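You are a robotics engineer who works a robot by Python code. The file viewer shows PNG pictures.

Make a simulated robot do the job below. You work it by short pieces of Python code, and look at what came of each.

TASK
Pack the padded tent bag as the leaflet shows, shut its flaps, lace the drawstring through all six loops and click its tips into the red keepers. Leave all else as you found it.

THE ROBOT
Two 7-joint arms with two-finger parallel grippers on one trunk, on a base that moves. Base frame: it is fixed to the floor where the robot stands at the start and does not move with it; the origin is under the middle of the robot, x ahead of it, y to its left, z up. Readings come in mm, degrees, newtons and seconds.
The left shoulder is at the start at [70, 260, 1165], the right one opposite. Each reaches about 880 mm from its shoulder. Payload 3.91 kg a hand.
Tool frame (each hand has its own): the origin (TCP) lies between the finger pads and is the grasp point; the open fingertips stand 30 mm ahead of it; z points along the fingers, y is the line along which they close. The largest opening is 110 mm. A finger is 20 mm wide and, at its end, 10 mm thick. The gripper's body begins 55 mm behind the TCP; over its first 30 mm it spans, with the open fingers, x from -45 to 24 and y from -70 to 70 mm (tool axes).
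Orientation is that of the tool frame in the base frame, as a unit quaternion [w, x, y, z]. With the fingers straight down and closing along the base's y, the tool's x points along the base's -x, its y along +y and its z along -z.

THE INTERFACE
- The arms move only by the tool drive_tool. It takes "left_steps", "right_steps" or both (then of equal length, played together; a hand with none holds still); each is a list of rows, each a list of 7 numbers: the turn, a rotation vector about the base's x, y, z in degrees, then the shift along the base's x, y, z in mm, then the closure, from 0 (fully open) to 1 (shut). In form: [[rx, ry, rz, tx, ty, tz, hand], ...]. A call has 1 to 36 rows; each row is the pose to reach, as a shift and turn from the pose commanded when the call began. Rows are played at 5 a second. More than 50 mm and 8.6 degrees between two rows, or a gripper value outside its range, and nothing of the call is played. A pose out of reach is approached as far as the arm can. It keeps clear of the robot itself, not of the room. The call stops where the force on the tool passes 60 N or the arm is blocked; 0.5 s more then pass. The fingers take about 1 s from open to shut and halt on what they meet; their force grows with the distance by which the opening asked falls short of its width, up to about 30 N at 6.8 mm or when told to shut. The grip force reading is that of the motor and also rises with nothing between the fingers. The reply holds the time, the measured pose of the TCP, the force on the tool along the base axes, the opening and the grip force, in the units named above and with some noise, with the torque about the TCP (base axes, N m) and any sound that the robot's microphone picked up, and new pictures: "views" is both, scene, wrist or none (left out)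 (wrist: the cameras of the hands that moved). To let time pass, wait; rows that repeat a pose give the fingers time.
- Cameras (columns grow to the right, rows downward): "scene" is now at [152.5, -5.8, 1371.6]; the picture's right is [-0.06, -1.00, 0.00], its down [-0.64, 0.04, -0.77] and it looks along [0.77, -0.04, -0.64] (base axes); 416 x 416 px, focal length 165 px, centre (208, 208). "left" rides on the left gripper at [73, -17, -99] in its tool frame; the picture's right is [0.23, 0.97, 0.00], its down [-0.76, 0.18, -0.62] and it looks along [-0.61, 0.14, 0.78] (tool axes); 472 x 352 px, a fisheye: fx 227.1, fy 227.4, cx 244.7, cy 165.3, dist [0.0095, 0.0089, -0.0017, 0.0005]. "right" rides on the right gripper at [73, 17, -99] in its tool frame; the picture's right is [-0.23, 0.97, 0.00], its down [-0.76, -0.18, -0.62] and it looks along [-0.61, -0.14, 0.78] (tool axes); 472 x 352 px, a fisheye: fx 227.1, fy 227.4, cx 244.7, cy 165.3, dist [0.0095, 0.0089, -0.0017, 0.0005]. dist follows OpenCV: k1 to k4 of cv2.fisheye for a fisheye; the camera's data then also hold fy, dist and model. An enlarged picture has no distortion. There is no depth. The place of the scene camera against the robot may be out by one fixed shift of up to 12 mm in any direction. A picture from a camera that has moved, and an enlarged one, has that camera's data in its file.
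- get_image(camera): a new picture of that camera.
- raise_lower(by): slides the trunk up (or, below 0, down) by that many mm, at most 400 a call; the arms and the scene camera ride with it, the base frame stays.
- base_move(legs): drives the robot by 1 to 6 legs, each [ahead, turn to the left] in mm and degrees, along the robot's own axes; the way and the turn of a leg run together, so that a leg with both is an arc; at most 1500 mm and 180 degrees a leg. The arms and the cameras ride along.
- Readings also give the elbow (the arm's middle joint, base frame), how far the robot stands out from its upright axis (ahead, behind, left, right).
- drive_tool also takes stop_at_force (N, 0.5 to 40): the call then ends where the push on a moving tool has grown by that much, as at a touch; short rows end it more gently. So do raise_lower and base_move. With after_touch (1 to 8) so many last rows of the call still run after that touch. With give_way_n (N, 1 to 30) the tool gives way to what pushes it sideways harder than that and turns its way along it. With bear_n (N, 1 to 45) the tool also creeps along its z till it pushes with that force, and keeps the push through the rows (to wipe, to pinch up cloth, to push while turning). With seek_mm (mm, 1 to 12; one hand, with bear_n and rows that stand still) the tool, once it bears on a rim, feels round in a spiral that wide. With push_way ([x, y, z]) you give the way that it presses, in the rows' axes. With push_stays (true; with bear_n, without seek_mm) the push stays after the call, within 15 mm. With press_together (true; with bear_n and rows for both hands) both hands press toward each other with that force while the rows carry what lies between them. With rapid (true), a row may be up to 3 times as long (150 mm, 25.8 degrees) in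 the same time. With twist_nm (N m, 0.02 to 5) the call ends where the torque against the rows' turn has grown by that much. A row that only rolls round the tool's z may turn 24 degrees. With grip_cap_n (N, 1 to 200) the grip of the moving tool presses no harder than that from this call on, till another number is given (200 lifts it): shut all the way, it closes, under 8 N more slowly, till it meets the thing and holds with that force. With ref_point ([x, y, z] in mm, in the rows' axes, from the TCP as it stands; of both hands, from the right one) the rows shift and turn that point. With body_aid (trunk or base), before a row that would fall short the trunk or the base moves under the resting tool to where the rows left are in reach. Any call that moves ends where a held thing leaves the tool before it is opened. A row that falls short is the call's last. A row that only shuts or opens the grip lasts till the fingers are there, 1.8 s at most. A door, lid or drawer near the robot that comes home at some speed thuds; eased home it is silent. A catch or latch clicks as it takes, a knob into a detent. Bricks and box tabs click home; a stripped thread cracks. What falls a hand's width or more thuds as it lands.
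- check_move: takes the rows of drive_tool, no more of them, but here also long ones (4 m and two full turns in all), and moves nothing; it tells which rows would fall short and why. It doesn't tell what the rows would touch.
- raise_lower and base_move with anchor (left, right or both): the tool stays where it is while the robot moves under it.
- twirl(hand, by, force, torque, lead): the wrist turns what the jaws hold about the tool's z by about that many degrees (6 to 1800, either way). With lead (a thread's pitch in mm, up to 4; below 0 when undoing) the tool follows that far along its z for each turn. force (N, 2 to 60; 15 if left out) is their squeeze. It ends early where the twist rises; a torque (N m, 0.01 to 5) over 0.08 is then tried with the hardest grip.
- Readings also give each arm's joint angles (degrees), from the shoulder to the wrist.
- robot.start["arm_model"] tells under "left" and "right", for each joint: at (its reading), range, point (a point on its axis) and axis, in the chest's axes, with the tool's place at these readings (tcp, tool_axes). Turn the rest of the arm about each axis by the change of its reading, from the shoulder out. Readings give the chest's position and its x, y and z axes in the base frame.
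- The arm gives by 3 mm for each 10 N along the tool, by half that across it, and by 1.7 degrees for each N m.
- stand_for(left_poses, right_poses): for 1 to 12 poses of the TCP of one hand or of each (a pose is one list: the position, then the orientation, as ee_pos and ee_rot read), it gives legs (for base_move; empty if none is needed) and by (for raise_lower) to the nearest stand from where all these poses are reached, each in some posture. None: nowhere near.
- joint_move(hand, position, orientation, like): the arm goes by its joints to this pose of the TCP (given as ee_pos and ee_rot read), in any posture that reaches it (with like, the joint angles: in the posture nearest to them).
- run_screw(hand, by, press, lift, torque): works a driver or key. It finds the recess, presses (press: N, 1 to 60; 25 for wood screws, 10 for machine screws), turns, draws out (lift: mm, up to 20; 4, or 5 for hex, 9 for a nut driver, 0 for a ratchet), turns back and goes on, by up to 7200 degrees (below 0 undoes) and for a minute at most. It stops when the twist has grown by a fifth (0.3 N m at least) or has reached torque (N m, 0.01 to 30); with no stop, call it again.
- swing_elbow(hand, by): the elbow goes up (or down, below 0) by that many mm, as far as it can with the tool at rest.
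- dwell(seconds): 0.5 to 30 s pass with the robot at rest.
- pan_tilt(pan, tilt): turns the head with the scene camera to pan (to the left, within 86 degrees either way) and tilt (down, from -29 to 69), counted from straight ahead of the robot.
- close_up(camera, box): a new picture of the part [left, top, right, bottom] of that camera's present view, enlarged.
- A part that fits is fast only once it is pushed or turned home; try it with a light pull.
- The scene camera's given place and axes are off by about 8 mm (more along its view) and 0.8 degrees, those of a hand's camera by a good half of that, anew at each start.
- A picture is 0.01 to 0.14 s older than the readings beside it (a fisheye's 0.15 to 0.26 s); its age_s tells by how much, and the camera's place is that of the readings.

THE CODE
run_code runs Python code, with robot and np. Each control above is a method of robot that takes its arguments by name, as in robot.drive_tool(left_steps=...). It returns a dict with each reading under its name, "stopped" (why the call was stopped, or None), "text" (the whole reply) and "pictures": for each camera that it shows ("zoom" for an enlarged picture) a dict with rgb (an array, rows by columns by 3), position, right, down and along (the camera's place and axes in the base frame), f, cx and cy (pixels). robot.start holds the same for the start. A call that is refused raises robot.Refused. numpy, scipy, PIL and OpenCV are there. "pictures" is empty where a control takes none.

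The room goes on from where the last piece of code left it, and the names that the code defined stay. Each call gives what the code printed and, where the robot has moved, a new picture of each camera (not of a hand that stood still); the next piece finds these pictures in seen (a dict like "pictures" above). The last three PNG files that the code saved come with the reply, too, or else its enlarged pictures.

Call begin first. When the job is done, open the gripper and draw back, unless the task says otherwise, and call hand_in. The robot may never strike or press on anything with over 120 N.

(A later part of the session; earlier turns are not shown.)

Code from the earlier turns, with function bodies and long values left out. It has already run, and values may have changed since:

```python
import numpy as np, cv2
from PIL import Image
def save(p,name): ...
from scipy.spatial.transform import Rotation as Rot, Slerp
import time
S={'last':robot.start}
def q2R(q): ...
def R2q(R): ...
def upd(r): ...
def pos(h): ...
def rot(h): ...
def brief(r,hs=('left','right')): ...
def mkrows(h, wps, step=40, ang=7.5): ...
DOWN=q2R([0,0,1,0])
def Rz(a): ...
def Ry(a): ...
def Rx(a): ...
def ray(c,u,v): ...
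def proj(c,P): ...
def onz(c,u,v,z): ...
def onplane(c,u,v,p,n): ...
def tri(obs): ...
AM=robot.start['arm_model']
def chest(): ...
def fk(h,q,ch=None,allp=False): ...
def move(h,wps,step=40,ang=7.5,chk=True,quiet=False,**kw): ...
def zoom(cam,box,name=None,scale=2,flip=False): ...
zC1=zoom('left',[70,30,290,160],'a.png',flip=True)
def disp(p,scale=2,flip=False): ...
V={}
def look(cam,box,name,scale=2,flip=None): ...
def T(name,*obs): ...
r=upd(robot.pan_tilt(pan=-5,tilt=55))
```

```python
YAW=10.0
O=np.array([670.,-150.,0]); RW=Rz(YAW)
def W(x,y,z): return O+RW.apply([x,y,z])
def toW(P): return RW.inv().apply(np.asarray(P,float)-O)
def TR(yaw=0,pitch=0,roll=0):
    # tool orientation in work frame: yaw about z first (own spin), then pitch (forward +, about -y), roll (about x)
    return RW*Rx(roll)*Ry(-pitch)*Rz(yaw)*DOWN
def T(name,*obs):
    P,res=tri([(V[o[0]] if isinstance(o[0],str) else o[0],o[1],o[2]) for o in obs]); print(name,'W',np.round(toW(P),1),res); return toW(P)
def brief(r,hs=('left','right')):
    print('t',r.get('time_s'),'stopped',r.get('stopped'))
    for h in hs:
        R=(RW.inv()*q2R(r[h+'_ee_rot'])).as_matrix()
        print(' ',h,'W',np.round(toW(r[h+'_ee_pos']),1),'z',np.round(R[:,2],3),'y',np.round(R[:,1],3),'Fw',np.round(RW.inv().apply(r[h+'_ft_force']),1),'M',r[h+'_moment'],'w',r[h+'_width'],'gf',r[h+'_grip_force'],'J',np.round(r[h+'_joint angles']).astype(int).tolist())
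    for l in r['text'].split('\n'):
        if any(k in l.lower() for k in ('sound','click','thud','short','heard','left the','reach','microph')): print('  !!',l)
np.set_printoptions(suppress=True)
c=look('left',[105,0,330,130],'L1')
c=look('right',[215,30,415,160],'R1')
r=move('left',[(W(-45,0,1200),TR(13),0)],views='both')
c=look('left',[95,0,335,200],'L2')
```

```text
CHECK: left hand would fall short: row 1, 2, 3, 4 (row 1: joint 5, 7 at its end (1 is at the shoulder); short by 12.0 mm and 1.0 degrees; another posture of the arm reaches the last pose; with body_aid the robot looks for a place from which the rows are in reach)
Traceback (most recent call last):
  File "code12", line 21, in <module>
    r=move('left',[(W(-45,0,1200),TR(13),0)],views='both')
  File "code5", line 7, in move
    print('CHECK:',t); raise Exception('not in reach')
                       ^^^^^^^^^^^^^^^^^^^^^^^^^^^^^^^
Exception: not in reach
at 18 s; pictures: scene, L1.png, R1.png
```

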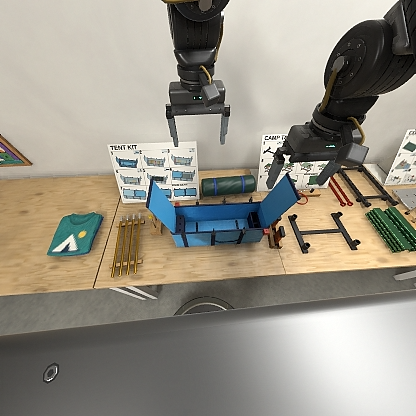

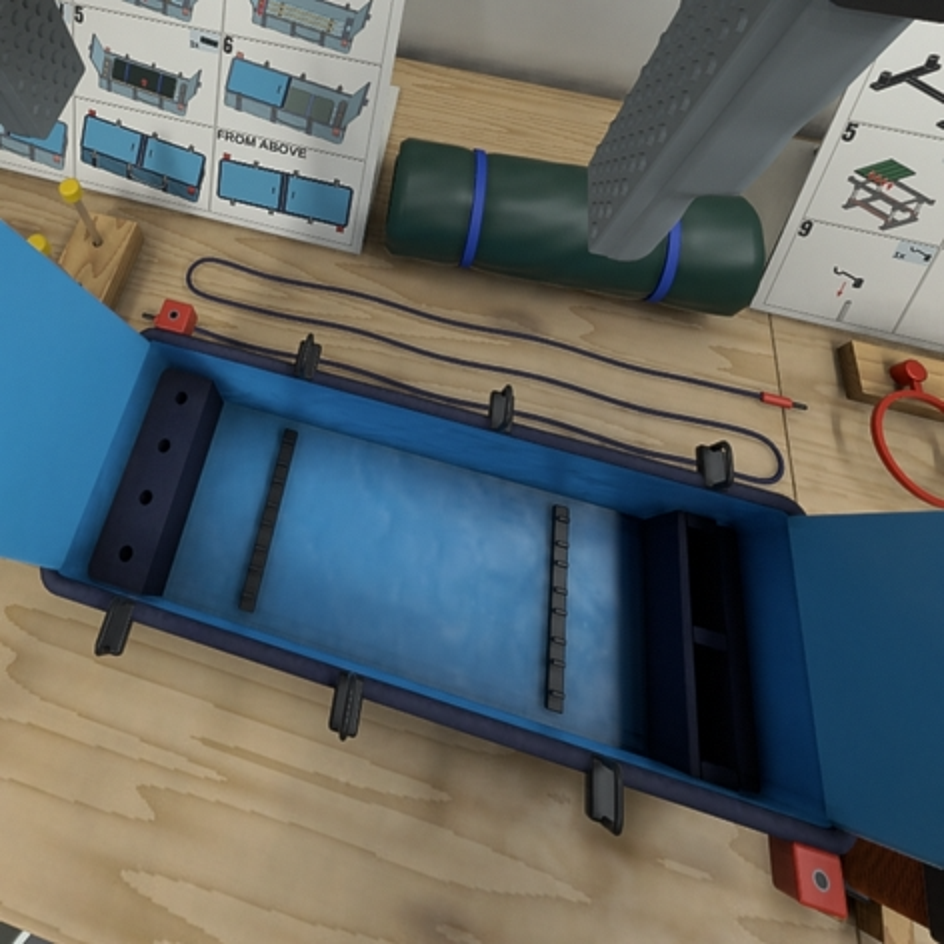

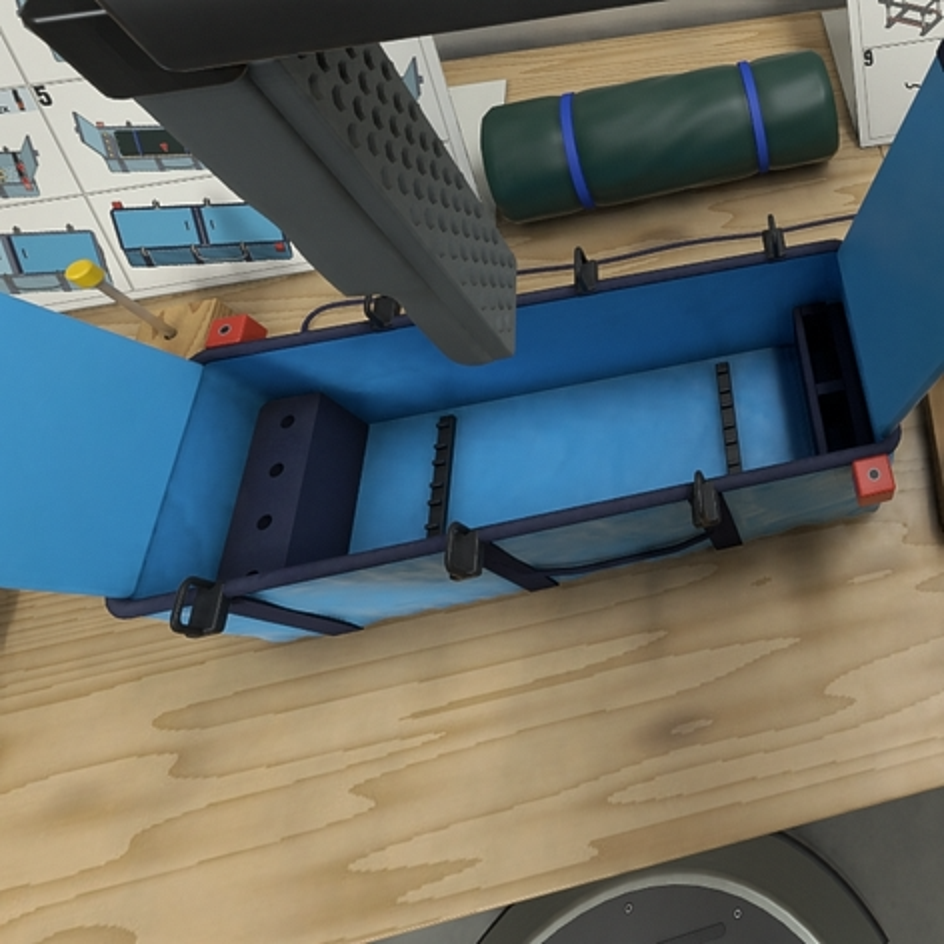

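```python
from scipy.optimize import least_squares
def fkfast(h):
    m=AM[h]; A=[np.array(a)/np.linalg.norm(a) for a in m['axis']]; Pp=[np.array(p,float) for p in m['point']]
    Ks=[np.array([[0,-a[2],a[1]],[a[2],0,-a[0]],[-a[1],a[0],0]]) for a in A]; K2=[k@k for k in Ks]
    at=np.array(m['at']); tcp=np.array(m['tcp']); TA=Rot.from_matrix(np.array(m['tool_axes']).T).as_matrix(); I=np.eye(3)
    def f(q):
        R=I;t=np.zeros(3);pts=np.zeros((7,3));ax=np.zeros((7,3)); d=np.radians(q-at)
        for i in range(7):
            pts[i]=R@Pp[i]+t; ax[i]=R@A[i]
            Ri=I+np.sin(d[i])*Ks[i]+(1-np.cos(d[i]))*K2[i]
            t=R@(Pp[i]-Ri@Pp[i])+t;R=R@Ri
        return R@tcp+t,R@TA,pts,ax
    return f
FK={h:fkfast(h) for h in ('left','right')}
RNG={h:np.array(AM[h]['range']) for h in FK}
def ik1(h,p,R,q0,ch=None,it=120,center=0.15):
    cp,cR=ch if ch is not None else chest()
    pt=cR.T@(np.array(p)-cp); Rt=cR.T@R.as_matrix(); q=np.array(q0,float); lo,hi=RNG[h].T; mid=(lo+hi)/2; half=(hi-lo)/2
    for k in range(it):
        P,Tm,pts,ax=FK[h](q)
        e=np.r_[(pt-P)/300,Rot.from_matrix(Rt@Tm.T).as_rotvec()]
        J=np.r_[np.cross(ax,P-pts).T/300,ax.T]
        Ji=J.T@np.linalg.inv(J@J.T+1e-4*np.eye(6))
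        dq=Ji@e
        if k<it-15:
            x=(q-mid)/half; g=-center*np.sign(x)*np.abs(x)**5
            dq=dq+(np.eye(7)-Ji@J)@g
        elif np.linalg.norm(e)<1e-4: break
        n=np.abs(dq).max()
        if n>0.25: dq*=0.25/n
        q=np.clip(q+np.degrees(dq),lo,hi)
    P,Tm,pts,ax=FK[h](q)
    err=np.linalg.norm(pt-P)+300*Rot.from_matrix(Rt@Tm.T).magnitude()
    return q,err,min((q-lo).min(),(hi-q).min()),cp+cR@pts[3]
def iks(h,p,R,n=14,ch=None,show=True):
    rng=np.random.default_rng(0); out=[]
    for i in range(n):
        q0=RNG[h][:,0]+(RNG[h][:,1]-RNG[h][:,0])*rng.uniform(.1,.9,7)
        q,e,m,el=ik1(h,p,R,q0,ch)
        if e<3 and not any(np.abs(q-o[0]).max()<20 for o in out): out.append((q,m,el))
    out.sort(key=lambda o:-o[1])
    if show:
        for q,m,el in out: print('   ',np.round(q).astype(int),'margin',round(m),'elbowW',np.round(toW(el)))
    return out
t0=time.time()
for h in ('left','right'):
  for yaw in (0,90,180,-90):
    print(h,yaw); iks(h,W(0,0,900),TR(yaw),n=8)
print(time.time()-t0)
T('keeperF',('L1',821,880),('R1',874,474),('C1',714,504),('r1',695,428))
T('keeperR',('L1',173,314),('R1',224,329),('C1',135,244))
T('hole4 rear',('L1',181,398),('R1',287,422),('C1',141,326))
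T('hole3',('L1',164,445),('R1',276,470),('C1',137,362))
T('hole2',('L1',146,497),('R1',264,522),('C1',134,401))
T('rail L rear',('L1',290,430),('R1',448,416),('C1',226,354))
T('rail R rear',('L1',561,506),('R1',722,363),('C1',457,369))
T('peg far',('L1',70,187),('R1',84,270))
```

```text
left 0
    [ 67 -16 -88  47 -81 -22 151] margin 3 elbowW [ -97.  208. 1207.]
left 90
    [  76  -18 -110   54  -70   -2 -106] margin 5 elbowW [ -86.  202. 1248.]
left 180
    [  75  -17 -107   53  -71   -4  -18] margin 6 elbowW [ -87.  203. 1243.]
left -90
    [  75  -17 -107   53  -72   -5   72] margin 6 elbowW [ -87.  204. 1242.]
right 0
    [  73   11 -100   84  -75  -15  163] margin 9 elbowW [ -62. -216. 1231.]
right 90
    [  79    9 -110   85  -67   -9   77] margin 17 elbowW [ -53. -207. 1260.]
    [  19   -6  -24   92    6 -113  -70] margin 2 elbowW [-272. -121. 1000.]
right 180
    [  79    9 -111   86  -67   -9  -13] margin 17 elbowW [ -53. -207. 1261.]
right -90
    [  80    9 -112   86  -66   -8 -103] margin 18 elbowW [ -52. -206. 1265.]
4.466282844543457
keeperF W [ -87.2 -186.7  937.5] [1.6, 1.9, 2.6, 1.7]
keeperR W [ 77.3 171.6 936.1] [1.6, 1.2, 1.6]
hole4 rear W [ 43.  165.5 867.1] [1.5, 1.1, 1.8]
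hole3 W [ 13.3 166.5 866.3] [1.4, 1.0, 1.6]
hole2 W [-17.2 166.5 867.2] [1.3, 0.9, 1.2]
rail L rear W [ 52.1  92.2 801.2] [1.6, 1.2, 1.5]
rail R rear W [  47.9 -109.   802.9] [0.3, 1.8, 1.9]
peg far W [157.3 291.3 910.6] [2.3, 2.3]
at 18 s; pictures: none, as the robot has not moved
```

```python
def jm(h,p,R,like=None,quiet=False):
    if like is None:
        like,e,m,el=ik1(h,p,R,S['last'][h+'_joint angles'])
        if e>3: 
            o=iks(h,p,R,show=False); like=o[0][0]
    r=upd(robot.joint_move(hand=h,position=[float(v) for v in p],orientation=[float(v) for v in R2q(R)],like=[float(v) for v in like]))
    if not quiet: brief(r,(h,))
    return r
brief(S['last'])
for h,p in (('left',W(-20,300,1270)),('right',W(-20,-200,1270))):
    o=iks(h,p,TR(180),n=8)
print([l for l in S['last']['text'].split('\n') if 'allow' in l])
```

```text
t 18.2 stopped None
  left W [  26.2   55.  1289.5] z [ 0.002 -0.004 -1.   ] y [ 0.     1.    -0.004] Fw [ 0.1  1.1 -0.3] M [-0.02, 0.01, 0.0] w 110.1 gf 0.0 J [128, -8, -112, 75, -73, 43, 173]
  right W [-117.8 -158.4 1267.9] z [ 0.     0.002 -1.   ] y [-0.004  1.     0.002] Fw [ 0.2 -1.1 -0.2] M [0.01, 0.02, 0.0] w 109.8 gf 0.0 J [126, 40, -93, 136, -84, 34, -173]
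    [ 133   28 -117  113  -71   33   -9] margin 13 elbowW [-164.  499. 1572.]
    [ 136   36 -121  113  -75   32  -19] margin 9 elbowW [-187. -380. 1561.]
    [-38 147  47 114 -64  34 -17] margin 0 elbowW [-202. -363. 1590.]
[]
at 18 s; pictures: none, as the robot has not moved
```

```python
r=jm('left',W(-20,300,1270),TR(180),like=[133,28,-117,113,-71,33,-9])
r=jm('right',W(-20,-200,1270),TR(180),like=[136,36,-121,113,-75,32,-19])
r=upd(robot.base_move(legs=[[0,-72],[95,0],[0,71]])); brief(r); print(r['robot x, y, heading'], toW([*r['robot x, y, heading'][:2],0]))
```

```text
t 22.8 stopped None
  left W [ -19.7  299.5 1268.7] z [ 0.004  0.004 -1.   ] y [ 0.002 -1.    -0.004] Fw [-0.5 -0.3  0.4] M [-0.01, 0.01, 0.02] w 110.1 gf 0.1 J [135, 28, -120, 113, -68, 33, -8]
t 26.4 stopped None
  right W [ -19.7 -199.7 1270.3] z [-0.002  0.002 -1.   ] y [ 0.002 -1.    -0.002] Fw [-0.6  0.4  0.2] M [0.02, 0.02, 0.01] w 109.8 gf 0.1 J [135, 37, -120, 113, -76, 32, -19]
t 33.8 stopped None
  left W [  17.4  192.4 1269.7] z [ 0.002  0.004 -1.   ] y [-0.032 -0.999 -0.004] Fw [ 0.1  0.2 -0.1] M [0.01, 0.02, 0.0] w 110.1 gf 0.1 J [135, 28, -120, 113, -69, 33, -9]
  right W [   0.4 -307.9 1270.7] z [ 0.     0.002 -1.   ] y [-0.034 -0.999 -0.002] Fw [0.  0.  0.6] M [0.0, 0.01, -0.01] w 109.8 gf 0.0 J [136, 37, -121, 113, -74, 32, -19]
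[217.3, -236.2, 8.6] [-460.7909427    -6.27989828    0.        ]
at 34 s; pictures: scene, right, left
```

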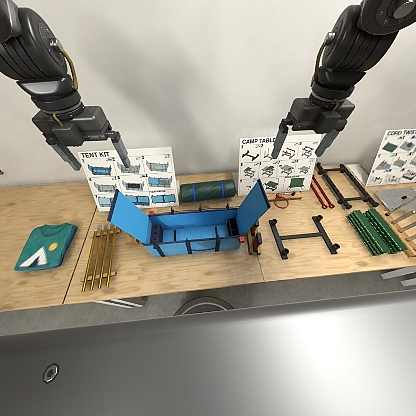

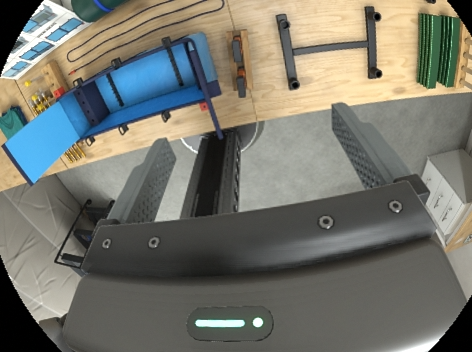

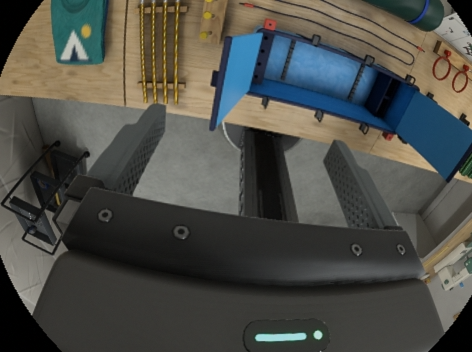

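```python
def campose(h):
    return robot.get_image(camera=h)['pictures'][h]
def lookat(cam,Pw,size,name=None,scale=2,flip=False,base=None):
    b=base if base is not None else campose(cam)
    u,v=proj(b,W(*Pw)); Wd,Hd=b['rgb'].shape[1],b['rgb'].shape[0]
    l=int(np.clip(u-size/2,0,Wd-size)); t=int(np.clip(v-size/2,0,Hd-size))
    r=robot.close_up(camera=cam,box=[l,t,l+size,t+size]); c=disp(r['pictures']['zoom'],scale,flip); c['cam']=cam
    if cam!='scene': c['tp']=np.array(r[cam+'_ee_pos'] if cam+'_ee_pos' in r else pos(cam)); c['tR']=q2R(r[cam+'_ee_rot']) if cam+'_ee_rot' in r else rot(cam)
    if name: V[name]=c; save(c,name+'.png')
    return c
r=move('left',[(W(20,30,1270),TR(180),0),(W(40,20,1060),TR(180),0)])
t0=time.time()
c=lookat('left',(0,92,805),100,'A1')
c=lookat('left',(0,-110,805),100,'A2')
c=lookat('left',(-85,-70,950),80,'A3')
print(time.time()-t0)
print(robot.close_up(camera='left',box=[0,0,100,100]).keys())
```

```text
t 36.5 stopped None
  left W [  38.7   19.8 1060.8] z [-0.004  0.    -1.   ] y [-0.002 -1.    -0.   ] Fw [0.2 0.1 0.2] M [0.0, 0.01, -0.01] w 110.1 gf 0.1 J [108, 1, -122, 97, -57, 14, 6]
11.088676452636719
dict_keys(['stopped', 'text', '1.15 times; it has an f, cx and cy of its own', 'pictures'])
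at 37 s; pictures: scene, left, A1.png, A2.png, A3.png
```

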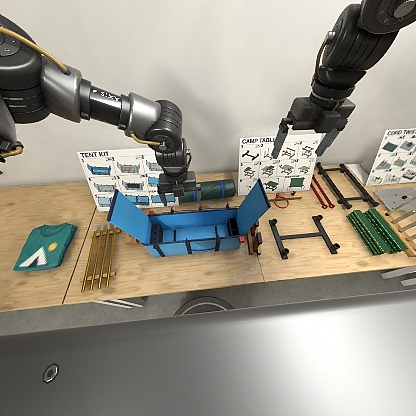

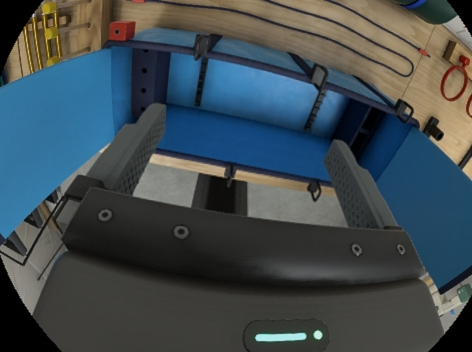

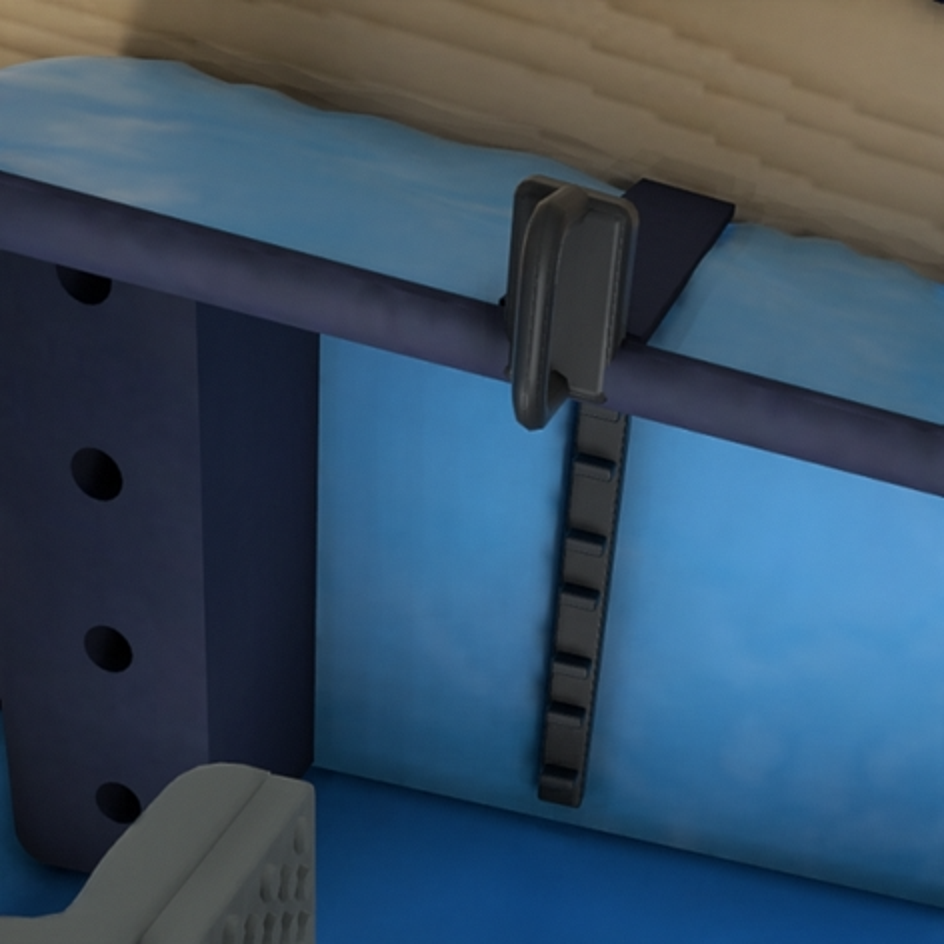

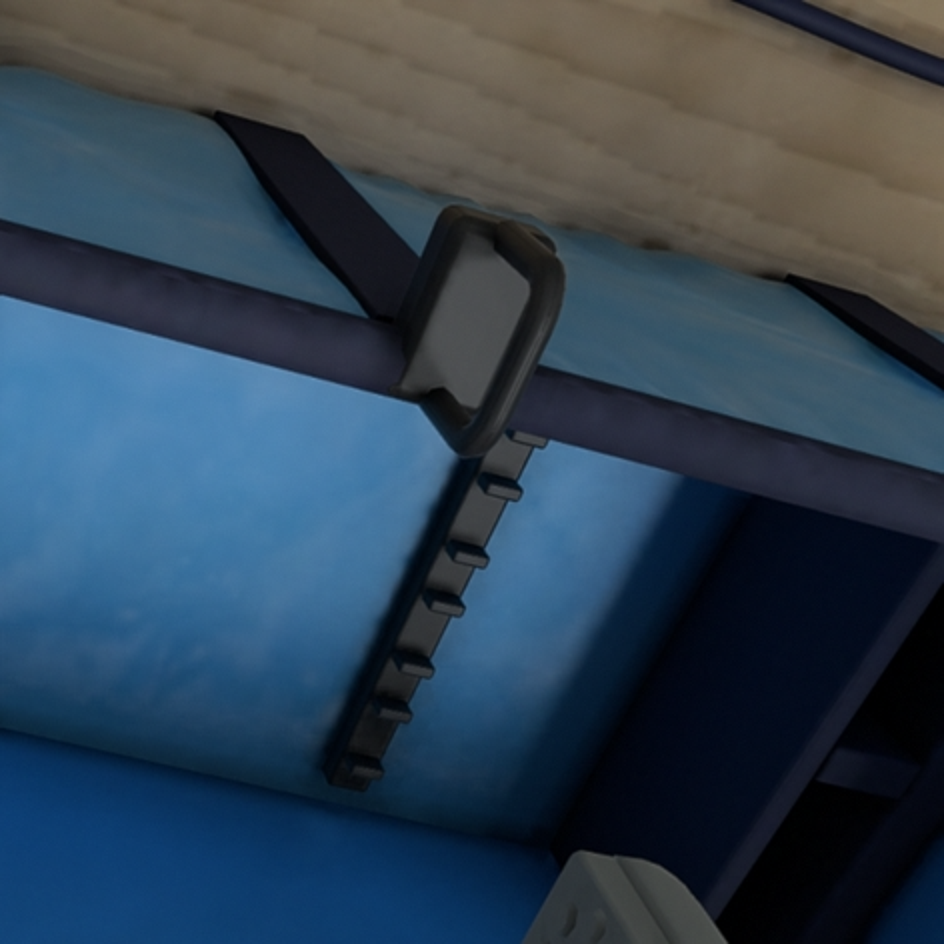

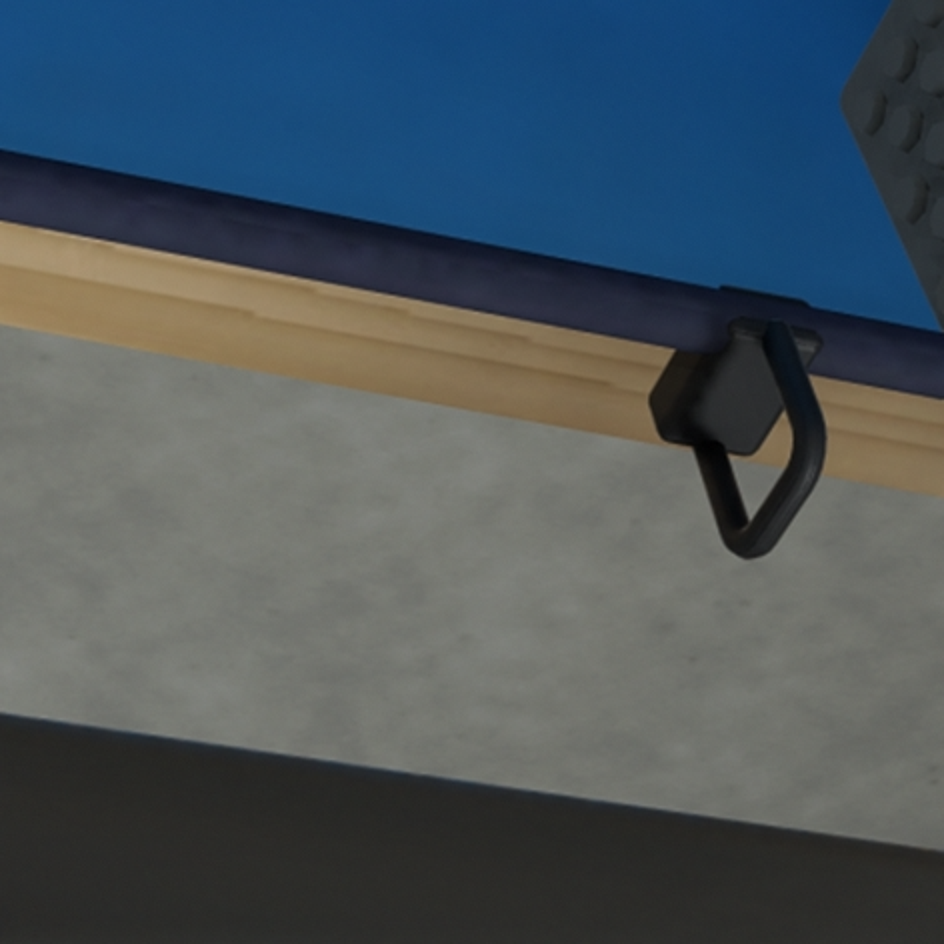

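```python
LM={'kF':(-87.2,-186.7,937.5),'kR':(77.3,171.6,936.1),'h4':(43,165.5,867),'h3':(13.3,166.5,867),'h2':(-17.2,166.5,867),'h1':(-47,167,867)}
from scipy import ndimage as ndi
def detect(c,name):
    im=c['rgb'].astype(float); u0,v0=proj(c,W(*LM[name])); 
    dist=np.linalg.norm(W(*LM[name])-c['position']); pxmm=c['f']/dist
    if name[0]=='k':
        red=(im[...,0]>1.6*im[...,1])&(im[...,0]>1.6*im[...,2])&(im[...,0]>60)
        red=ndi.binary_opening(red,iterations=1)
        m=ndi.binary_fill_holes(red)&~red
    else:
        g=ndi.gaussian_filter(im.sum(2),1.5); 
        bg=ndi.median_filter(g[::4,::4],size=max(5,int(pxmm*20/4))); bg=np.kron(bg,np.ones((4,4)))[:g.shape[0],:g.shape[1]]
        m=ndi.binary_opening(g<0.62*bg,iterations=2)
    lab,n=ndi.label(m); best=None
    for i in range(1,n+1):
        ys,xs=np.nonzero(lab==i); a=len(xs)/pxmm**2
        if a<15 or a>130: continue
        u,v=xs.mean()+.5,ys.mean()+.5; d=np.hypot(u-u0,v-v0)/pxmm
        if d<12 and (best is None or d<best[2]): best=(u,v,d,a)
    return best
OBS={'left':[],'right':[]}
def calshot(h):
    robot.dwell(seconds=0.5); b=campose(h); out=[]
    for grp in (['kF'],['kR'],['h1','h2','h3','h4']):
        uv=np.array([proj(b,W(*LM[n])) for n in grp]); 
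        ok=[(n,p) for n,p in zip(grp,uv) if 15<p[0]<455 and 8<p[1]<195]
        if not ok: continue
        ps=np.array([p for n,p in ok]); ctr=(ps.max(0)+ps.min(0))/2; size=int(max(50,(ps.max(0)-ps.min(0)).max()+35))
        l=int(np.clip(ctr[0]-size/2,0,472-size)); t=int(np.clip(ctr[1]-size/2,0,352-size))
        c=robot.close_up(camera=h,box=[l,t,l+size,t+size])['pictures']['zoom']
        for n,p in ok:
            d=detect(c,n)
            if d: OBS[h].append((n,c,d[0],d[1])); out.append((n,round(d[2],1),round(d[3])))
    print(out)
def montage(obs,name):
    tiles=[]
    for n,c,u,v in obs:
        im=cv2.copyMakeBorder(c['rgb'],60,60,60,60,cv2.BORDER_CONSTANT); t=im[int(v):int(v)+120,int(u):int(u)+120].copy()
        if n[0]=='h': t=np.clip(t.astype(float)*2.5,0,255).astype(np.uint8)
        cv2.circle(t,(60,60),2,(0,255,0),-1); cv2.putText(t,str(len(tiles))+n,(2,12),0,0.45,(255,255,0),1); tiles.append(t)
    while len(tiles)%8: tiles.append(np.zeros((120,120,3),np.uint8))
    save(np.vstack([np.hstack(tiles[i:i+8]) for i in range(0,len(tiles),8)]),name)
for p,R in [((-20,30,1100),TR(180)),((-20,60,1080),TR(135)),((0,70,1060),TR(90)),((40,60,1180),TR(45)),((0,40,1200),TR(110)),((-30,40,1200),TR(200)),((0,0,1100),TR(270)),((-40,-30,1080),TR(235))]:
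    try:
        move('left',[(W(*p),R,0)],quiet=True); calshot('left')
    except Exception as e: print('skip',p,e)
montage(OBS['left'],'m.png'); brief(S['last'])
```

```text
[]
[('kR', np.float64(9.6), 61), ('h1', np.float64(9.5), 52), ('h2', np.float64(9.5), 58), ('h3', np.float64(10.3), 67), ('h4', np.float64(10.1), 76)]
[('kR', np.float64(5.2), 32), ('h1', np.float64(7.6), 47), ('h2', np.float64(7.0), 47), ('h3', np.float64(7.3), 48), ('h4', np.float64(6.4), 49)]
[('kR', np.float64(5.7), 31), ('h1', np.float64(7.9), 72), ('h2', np.float64(7.0), 66), ('h3', np.float64(7.2), 61), ('h4', np.float64(6.1), 56)]
[('kR', np.float64(9.6), 40), ('h1', np.float64(9.8), 52), ('h2', np.float64(9.5), 55), ('h3', np.float64(10.2), 59), ('h4', np.float64(9.6), 59)]
[]
[('kF', np.float64(8.5), 27)]
[('kF', np.float64(10.3), 24)]
t 56.7 stopped None
  left W [ -40.2  -29.3 1080.1] z [ 0.002  0.001 -1.   ] y [ 0.818 -0.576  0.001] Fw [ 0.7 -0.6  0.4] M [0.01, 0.02, 0.01] w 110.1 gf 0.0 J [105, -3, -110, 106, -66, 9, 75]
  right W [   0.4 -307.5 1270.6] z [ 0.     0.002 -1.   ] y [-0.034 -0.999 -0.002] Fw [ 0.5  0.2 -0.3] M [0.03, -0.02, 0.01] w 109.8 gf 0.1 J [136, 37, -121, 113, -74, 32, -18]
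at 57 s; pictures: scene, left, m.png
```

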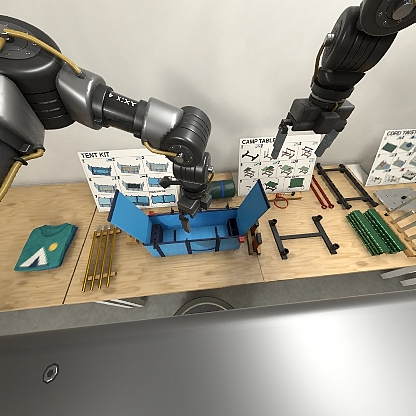

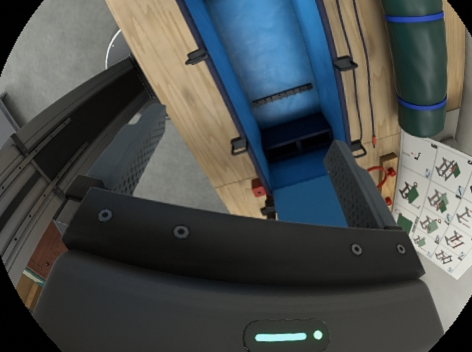

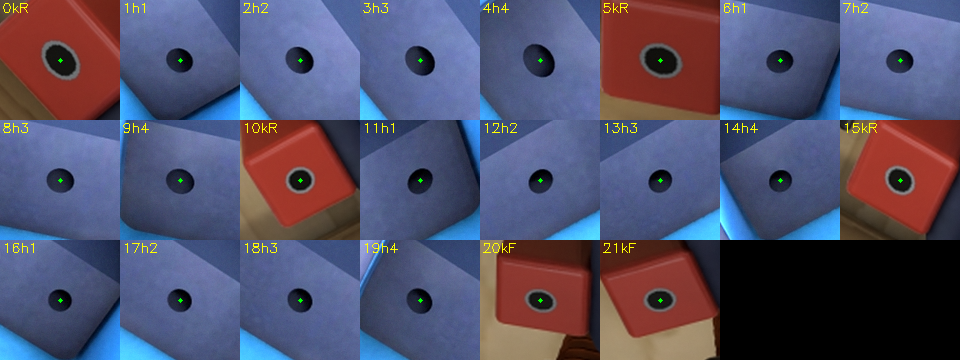

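```python
CAL={'left':np.zeros(6),'right':np.zeros(6),'scene':np.zeros(6)}
def corr(c,x):
    A=np.array([c['right'],c['down'],c['along']],float).T
    U,_,Vt=np.linalg.svd(A);A=U@Vt
    A2=A@Rot.from_rotvec(np.radians(x[3:6])).as_matrix()
    d=dict(c); d['position']=np.array(c['position'])+A@x[:3]; d['right'],d['down'],d['along']=A2.T; return d
def fit(hs):
    names=sorted({o[0] for h in hs for o in OBS[h]})
    def res(x):
        out=[]
        for j,h in enumerate(hs):
            for n,c,u,v in OBS[h]:
                P=W(*x[6*len(hs)+3*names.index(n):][:3]); o,d=ray(corr(c,x[6*j:6*j+6]),u,v); e=(P-o)-d*((P-o)@d); out+=list(e/0.5)
            out+=list(x[6*j:6*j+3]/4)+list(x[6*j+3:6*j+6]/0.5)
        return np.array(out)
    x0=np.r_[np.zeros(6*len(hs)),np.concatenate([LM[n] for n in names])]
    s=least_squares(res,x0,loss='soft_l1',f_scale=2); sd=np.sqrt(np.diag(np.linalg.inv(s.jac.T@s.jac)))
    for j,h in enumerate(hs): CAL[h]=s.x[6*j:6*j+6]; print(h,np.round(CAL[h],2),'sd',np.round(sd[6*j:6*j+6],2))
    for i,n in enumerate(names): LM[n]=tuple(s.x[6*len(hs)+3*i:][:3]); print(n,np.round(LM[n],1),np.round(sd[6*len(hs)+3*i:][:3],1))
    r=res(s.x); k=0
    for h in hs:
        print(h,np.round(np.linalg.norm(r[k:k+3*len(OBS[h])].reshape(-1,3),axis=1)*0.5,1)); k+=3*len(OBS[h])+6
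fit(['left'])
for p,R in [((-20,30,1100),TR(180)),((-60,40,1120),TR(180,25)),((-30,40,1200),TR(200,10)),((-30,60,1120),TR(150,20,15)),((0,60,1100),TR(90,0,-20)),((-60,60,1120),TR(30,15))]:
    try:
        move('left',[(W(*p),R,0)],quiet=True); calshot('left')
    except Exception as e: print('skip',p,e)
fit(['left']); montage(OBS['left'][22:],'m.png')
```

```text
left [-2.48  6.21  2.61  0.81 -0.92  0.97] sd [0.87 3.14 3.72 0.16 0.35 0.55]
h1 [-43.2 158.4 879.7] [1.5 2.1 6.4]
h2 [-13.9 156.6 881.4] [1.5 2.1 6.6]
h3 [ 15.1 155.2 882.3] [1.5 2.  6.7]
h4 [ 44.  153.8 882.9] [1.6 1.9 6.7]
kF [ -92.5 -203.1  928.6] [ 6.3 14.6 16.4]
kR [ 75.8 159.3 950.9] [1.9 1.6 5.6]
left [0.1 0.8 0.7 0.6 0.5 0.5 0.5 0.3 0.3 0.4 0.8 0.2 0.2 0.3 0.3 0.4 0.6 0.5
 0.3 0.2 0.2 0.2]
[('kF', np.float64(6.5), 41), ('h1', np.float64(5.6), 77), ('h2', np.float64(4.8), 88), ('h3', np.float64(4.2), 104)]
[('kR', np.float64(7.5), 64), ('h2', np.float64(7.2), 67), ('h3', np.float64(7.0), 71), ('h4', np.float64(6.9), 75)]
[('kF', np.float64(6.9), 33), ('h1', np.float64(5.0), 84), ('h2', np.float64(3.7), 90), ('h3', np.float64(2.7), 98), ('h4', np.float64(1.7), 107)]
[('kR', np.float64(7.8), 39), ('h1', np.float64(8.6), 48), ('h2', np.float64(8.2), 49), ('h3', np.float64(7.9), 51), ('h4', np.float64(7.6), 54)]
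[('kR', np.float64(9.1), 32), ('h1', np.float64(9.3), 46), ('h2', np.float64(9.1), 46), ('h3', np.float64(9.0), 47), ('h4', np.float64(9.2), 47)]
[('kR', np.float64(12.0), 22), ('h1', np.float64(11.7), 25)]
left [-3.38  1.14  4.65  0.43 -0.65  0.82] sd [0.66 0.78 0.76 0.11 0.12 0.1 ]
h1 [-44.6 160.1 870.8] [0.3 0.6 1.3]
h2 [-15.6 160.4 867.8] [0.3 0.8 1.9]
h3 [ 14.2 159.4 867.9] [0.3 0.8 1.9]
h4 [ 43.8 158.1 868.8] [0.4 0.8 1.9]
kF [ -87.3 -186.   942.2] [1.  2.2 2.4]
kR [ 76.6 163.2 939.1] [0.5 0.6 1.1]
left [0.7 0.9 0.8 0.7 0.9 1.  0.6 0.9 0.9 0.7 0.9 0.3 0.6 0.6 0.6 0.7 1.1 1.
 0.9 0.8 0.4 1.2 0.5 0.8 0.6 0.6 0.7 0.6 0.6 0.7 1.  0.6 0.9 0.9 0.9 0.1
 0.7 0.4 0.3 0.2 0.8 1.2 1.  1.1 1.  1.  0.7]
at 73 s; pictures: scene, left, m.png
```

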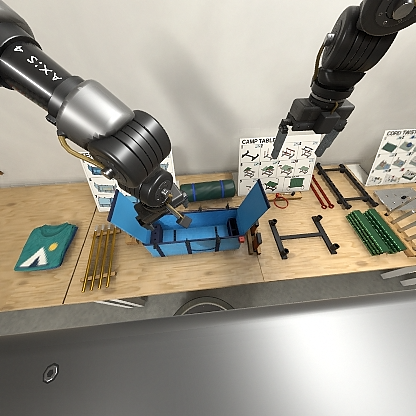

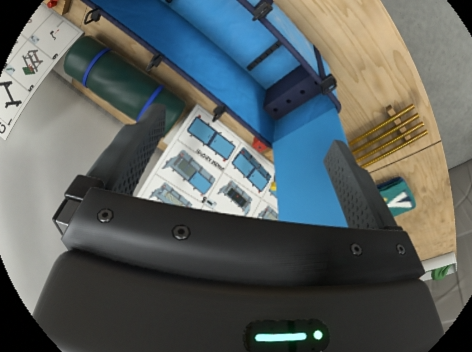

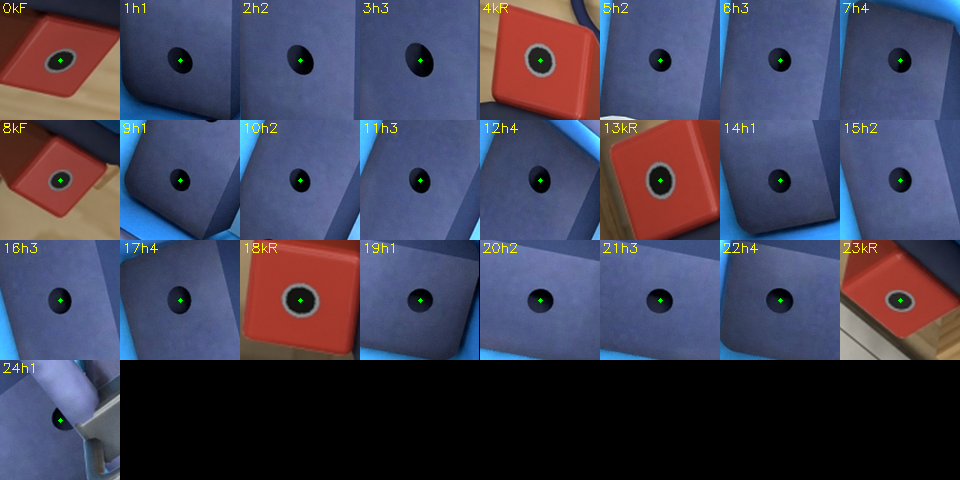

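```python
OBS['left'].pop(); fit(['left'])
move('left',[(W(-60,60,1230),TR(90),0),(W(-60,400,1230),TR(180),0)])
move('right',[(W(-30,-60,1250),TR(180),0)])
for p,R in [((-20,0,1120),TR(180)),((-60,20,1120),TR(180,25)),((-20,50,1080),TR(135)),((0,70,1060),TR(90)),((0,60,1100),TR(90,0,-20)),((20,40,1180),TR(60)),((-30,20,1200),TR(150,10)),((-40,-60,1100),TR(200)),((-40,-60,1080),TR(270)),((-80,-60,1080),TR(240,20)),((-40,-70,1100),TR(300,0,15))]:
    try:
        move('right',[(W(*p),R,0)],quiet=True); calshot('right')
    except Exception as e: print('skip',p,e)
fit(['left','right']); montage(OBS['right'],'m.png')
```

```text
left [-3.28  0.98  4.32  0.4  -0.69  0.82] sd [0.66 0.78 0.78 0.12 0.12 0.1 ]
h1 [-45.1 161.2 868.6] [0.5 0.9 2. ]
h2 [-15.6 160.7 867.3] [0.3 0.8 1.9]
h3 [ 14.3 159.7 867.4] [0.3 0.8 1.9]
h4 [ 44.  158.4 868.4] [0.4 0.8 1.9]
kF [ -87.6 -186.3  941.9] [1.  2.2 2.4]
kR [ 76.8 163.3 938.9] [0.6 0.6 1.1]
left [0.7 0.9 0.8 0.8 0.9 1.  0.8 0.9 0.8 0.7 0.9 0.5 0.7 0.6 0.7 0.7 1.  0.9
 0.9 0.8 0.3 1.2 0.5 0.7 0.6 0.6 0.7 0.6 0.6 0.7 1.  0.6 0.8 0.8 0.9 0.2
 0.6 0.4 0.4 0.3 0.8 1.1 1.  1.  1.  1. ]
t 77.8 stopped None
  left W [ -61.2  400.4 1231.9] z [ 0.006 -0.001 -1.   ] y [ 0.002 -1.     0.001] Fw [-0.6 -0.1  0.2] M [0.02, 0.0, 0.0] w 110.1 gf 0.1 J [148, 60, -134, 126, -81, 25, -30]
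t 80.2 stopped None
  right W [ -29.5  -57.3 1249.3] z [ 0.002  0.002 -1.   ] y [-0.    -1.    -0.002] Fw [-0.   0.3  0.5] M [-0.02, 0.0, 0.0] w 109.8 gf 0.1 J [128, 6, -107, 110, -65, 32, 13]
[('kF', np.float64(8.1), 54), ('kR', np.float64(7.2), 78), ('h1', np.float64(6.3), 62), ('h2', np.float64(6.3), 69), ('h3', np.float64(6.4), 79), ('h4', np.float64(6.5), 92)]
[('kF', np.float64(6.9), 62), ('kR', np.float64(7.8), 51), ('h1', np.float64(6.8), 55), ('h2', np.float64(6.6), 57), ('h3', np.float64(6.7), 60), ('h4', np.float64(6.9), 62)]
[('kR', np.float64(5.7), 38), ('h1', np.float64(4.6), 45), ('h2', np.float64(4.6), 48), ('h3', np.float64(4.8), 52), ('h4', np.float64(5.1), 55)]
[('kR', np.float64(4.9), 25), ('h1', np.float64(5.5), 49), ('h2', np.float64(5.0), 47), ('h3', np.float64(5.0), 45), ('h4', np.float64(5.0), 43)]
CHECK: right hand would fall short: row 3 (row 3: joint 2, 5 at its end (1 is at the shoulder); short by 13.0 mm and 7.0 degrees; no clear posture reaches the last pose from here; it does with the tool turned by [9.0, 12.0, -4.0] degrees about the base axes; with body_aid the robot looks for a place from which the rows are in reach)
skip (0, 60, 1100) not in reach
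[('kR', np.float64(6.5), 29), ('h1', np.float64(7.9), 70), ('h2', np.float64(7.4), 64), ('h3', np.float64(7.3), 59), ('h4', np.float64(7.1), 52)]
[('kF', np.float64(7.5), 111), ('kR', np.float64(4.9), 39), ('h1', np.float64(4.8), 52), ('h2', np.float64(4.7), 54), ('h3', np.float64(4.8), 56), ('h4', np.float64(4.9), 59)]
[('h1', np.float64(7.9), 103), ('h2', np.float64(7.7), 122)]
[('kF', np.float64(4.1), 24)]
[('kF', np.float64(3.6), 27)]
[('kF', np.float64(3.4), 31)]
left [-2.95  0.51  4.12  0.36 -0.76  0.82] sd [0.65 0.7  0.64 0.1  0.11 0.08]
right [-1.73  2.38  0.67  0.32 -0.51  0.23] sd [0.7  0.71 0.63 0.11 0.1  0.09]
h1 [-45.7 162.8 864.3] [0.3 0.7 1.4]
h2 [-15.7 161.9 864.1] [0.3 0.6 1.3]
h3 [ 14.4 161.  863.8] [0.3 0.7 1.5]
h4 [ 44.4 159.7 864.5] [0.3 0.7 1.5]
kF [ -89.  -188.3  939.1] [0.5 0.9 1.2]
kR [ 77.4 164.1 936.9] [0.4 0.6 1. ]
left [0.9 0.5 0.6 0.6 0.7 1.3 1.2 1.2 1.2 1.1 0.9 0.7 0.8 0.8 0.8 0.7 1.  1.
 1.  0.9 0.6 1.9 0.3 0.4 0.4 0.5 0.5 0.3 0.4 0.5 0.4 0.9 1.  1.1 1.1 0.3
 0.6 0.5 0.4 0.4 0.7 1.2 1.1 1.1 1.  1.3]
right [0.3 0.3 0.4 0.4 0.2 0.2 1.4 1.7 1.2 1.2 1.1 1.2 0.5 0.4 0.2 0.3 0.3 1.6
 1.3 1.5 1.5 1.6 1.3 1.5 1.4 1.5 1.5 1.  0.8 1.1 1.  1.  0.9 0.6 0.6 0.2
 1.1 0.5]
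at 105 s; pictures: scene, right, left, m.png
```

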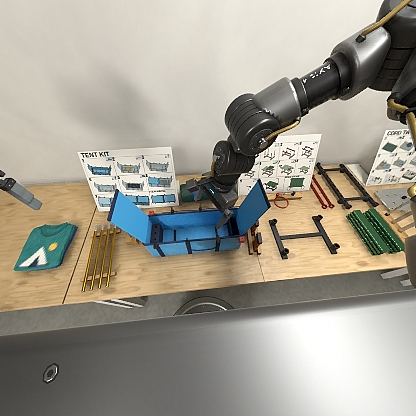

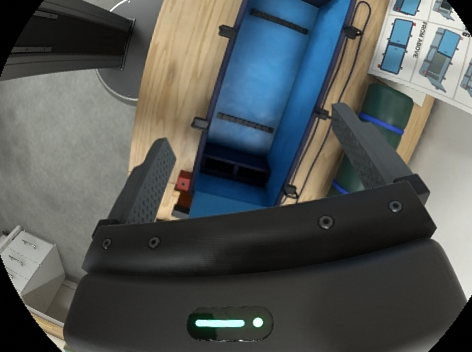

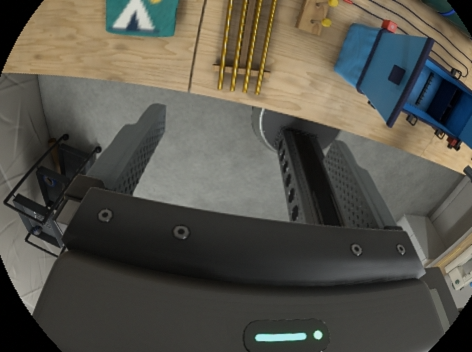

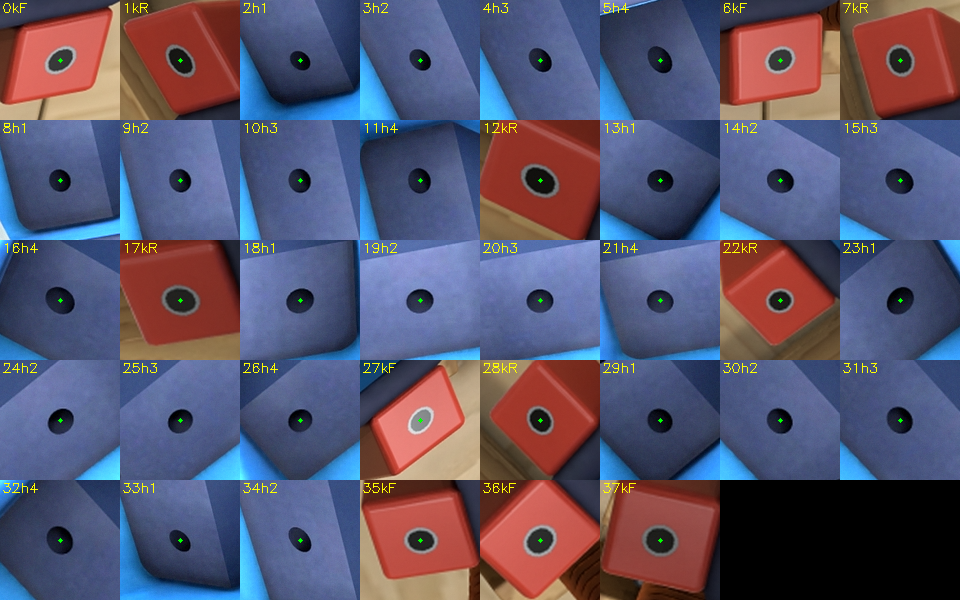

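```python
LMb={n:W(*LM[n]) for n in LM}
O=W(-5.8,-12.1,0); YAW=8.1; RW=Rz(YAW)
LM={n:tuple(toW(LMb[n])) for n in LM}; print({n:np.round(LM[n],1) for n in LM})
def campose(h):
    return corr(robot.get_image(camera=h)['pictures'][h],CAL[h])
def lookat(cam,Pw,size,name=None,scale=2,flip=False,base=None):
    b=base if base is not None else campose(cam)
    u,v=proj(b,W(*Pw)); Wd,Hd=b['rgb'].shape[1],b['rgb'].shape[0]
    l=int(np.clip(u-size/2,0,Wd-size)); t=int(np.clip(v-size/2,0,Hd-size))
    return look(cam,[l,t,l+size,t+size],name,scale,flip)
def look(cam,box,name,scale=2,flip=False):
    r=robot.close_up(camera=cam,box=[int(b) for b in box]); c=disp(corr(r['pictures']['zoom'],CAL[cam]),scale,flip); c['cam']=cam
    if cam!='scene': c['tp']=pos(cam); c['tR']=rot(cam)
    if name: V[name]=c; save(c,name+'.png')
    return c
def Z(name,u,v,z):
    return np.round(toW(onz(V[name],u,v,z)),1)
move('right',[(W(0,-80,1080),TR(270),0)])
c=lookat('right',(0,-130,820),130,'B1')
move('right',[(W(0,60,1080),TR(270),0)],quiet=True)
c=lookat('right',(0,-130,850),110,'B2')
move('left',[(W(-100,400,1100),TR(180,10),0)])
c=lookat('left',(-20,380,820),210,'P1')
```

```text
{'kF': array([ -77.3, -178.9,  939.1]), 'kR': array([ 77.3, 178.9, 936.9]), 'h4': array([ 44.5, 173.4, 864.5]), 'h3': array([ 14.5, 173.7, 863.8]), 'h2': array([-15.6, 173.6, 864.1]), 'h1': array([-45.7, 173.5, 864.3])}
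t 106.6 stopped None
  right W [   1.5  -79.5 1080. ] z [ 0.  0. -1.] y [1.    0.003 0.   ] Fw [-0.7 -0.1  1.1] M [0.02, 0.03, -0.02] w 109.8 gf 0.1 J [113, 5, -123, 111, -54, 11, -78]
t 109.4 stopped None
  left W [ -99.8  398.8 1101.4] z [ 0.17  -0.    -0.985] y [-0.003 -1.    -0.   ] Fw [-0.7 -0.1  0.1] M [-0.04, -0.03, -0.02] w 110.1 gf 0.0 J [129, 69, -135, 142, -71, -7, -23]
at 109 s; pictures: scene, right, left, B1.png, B2.png, P1.png
```

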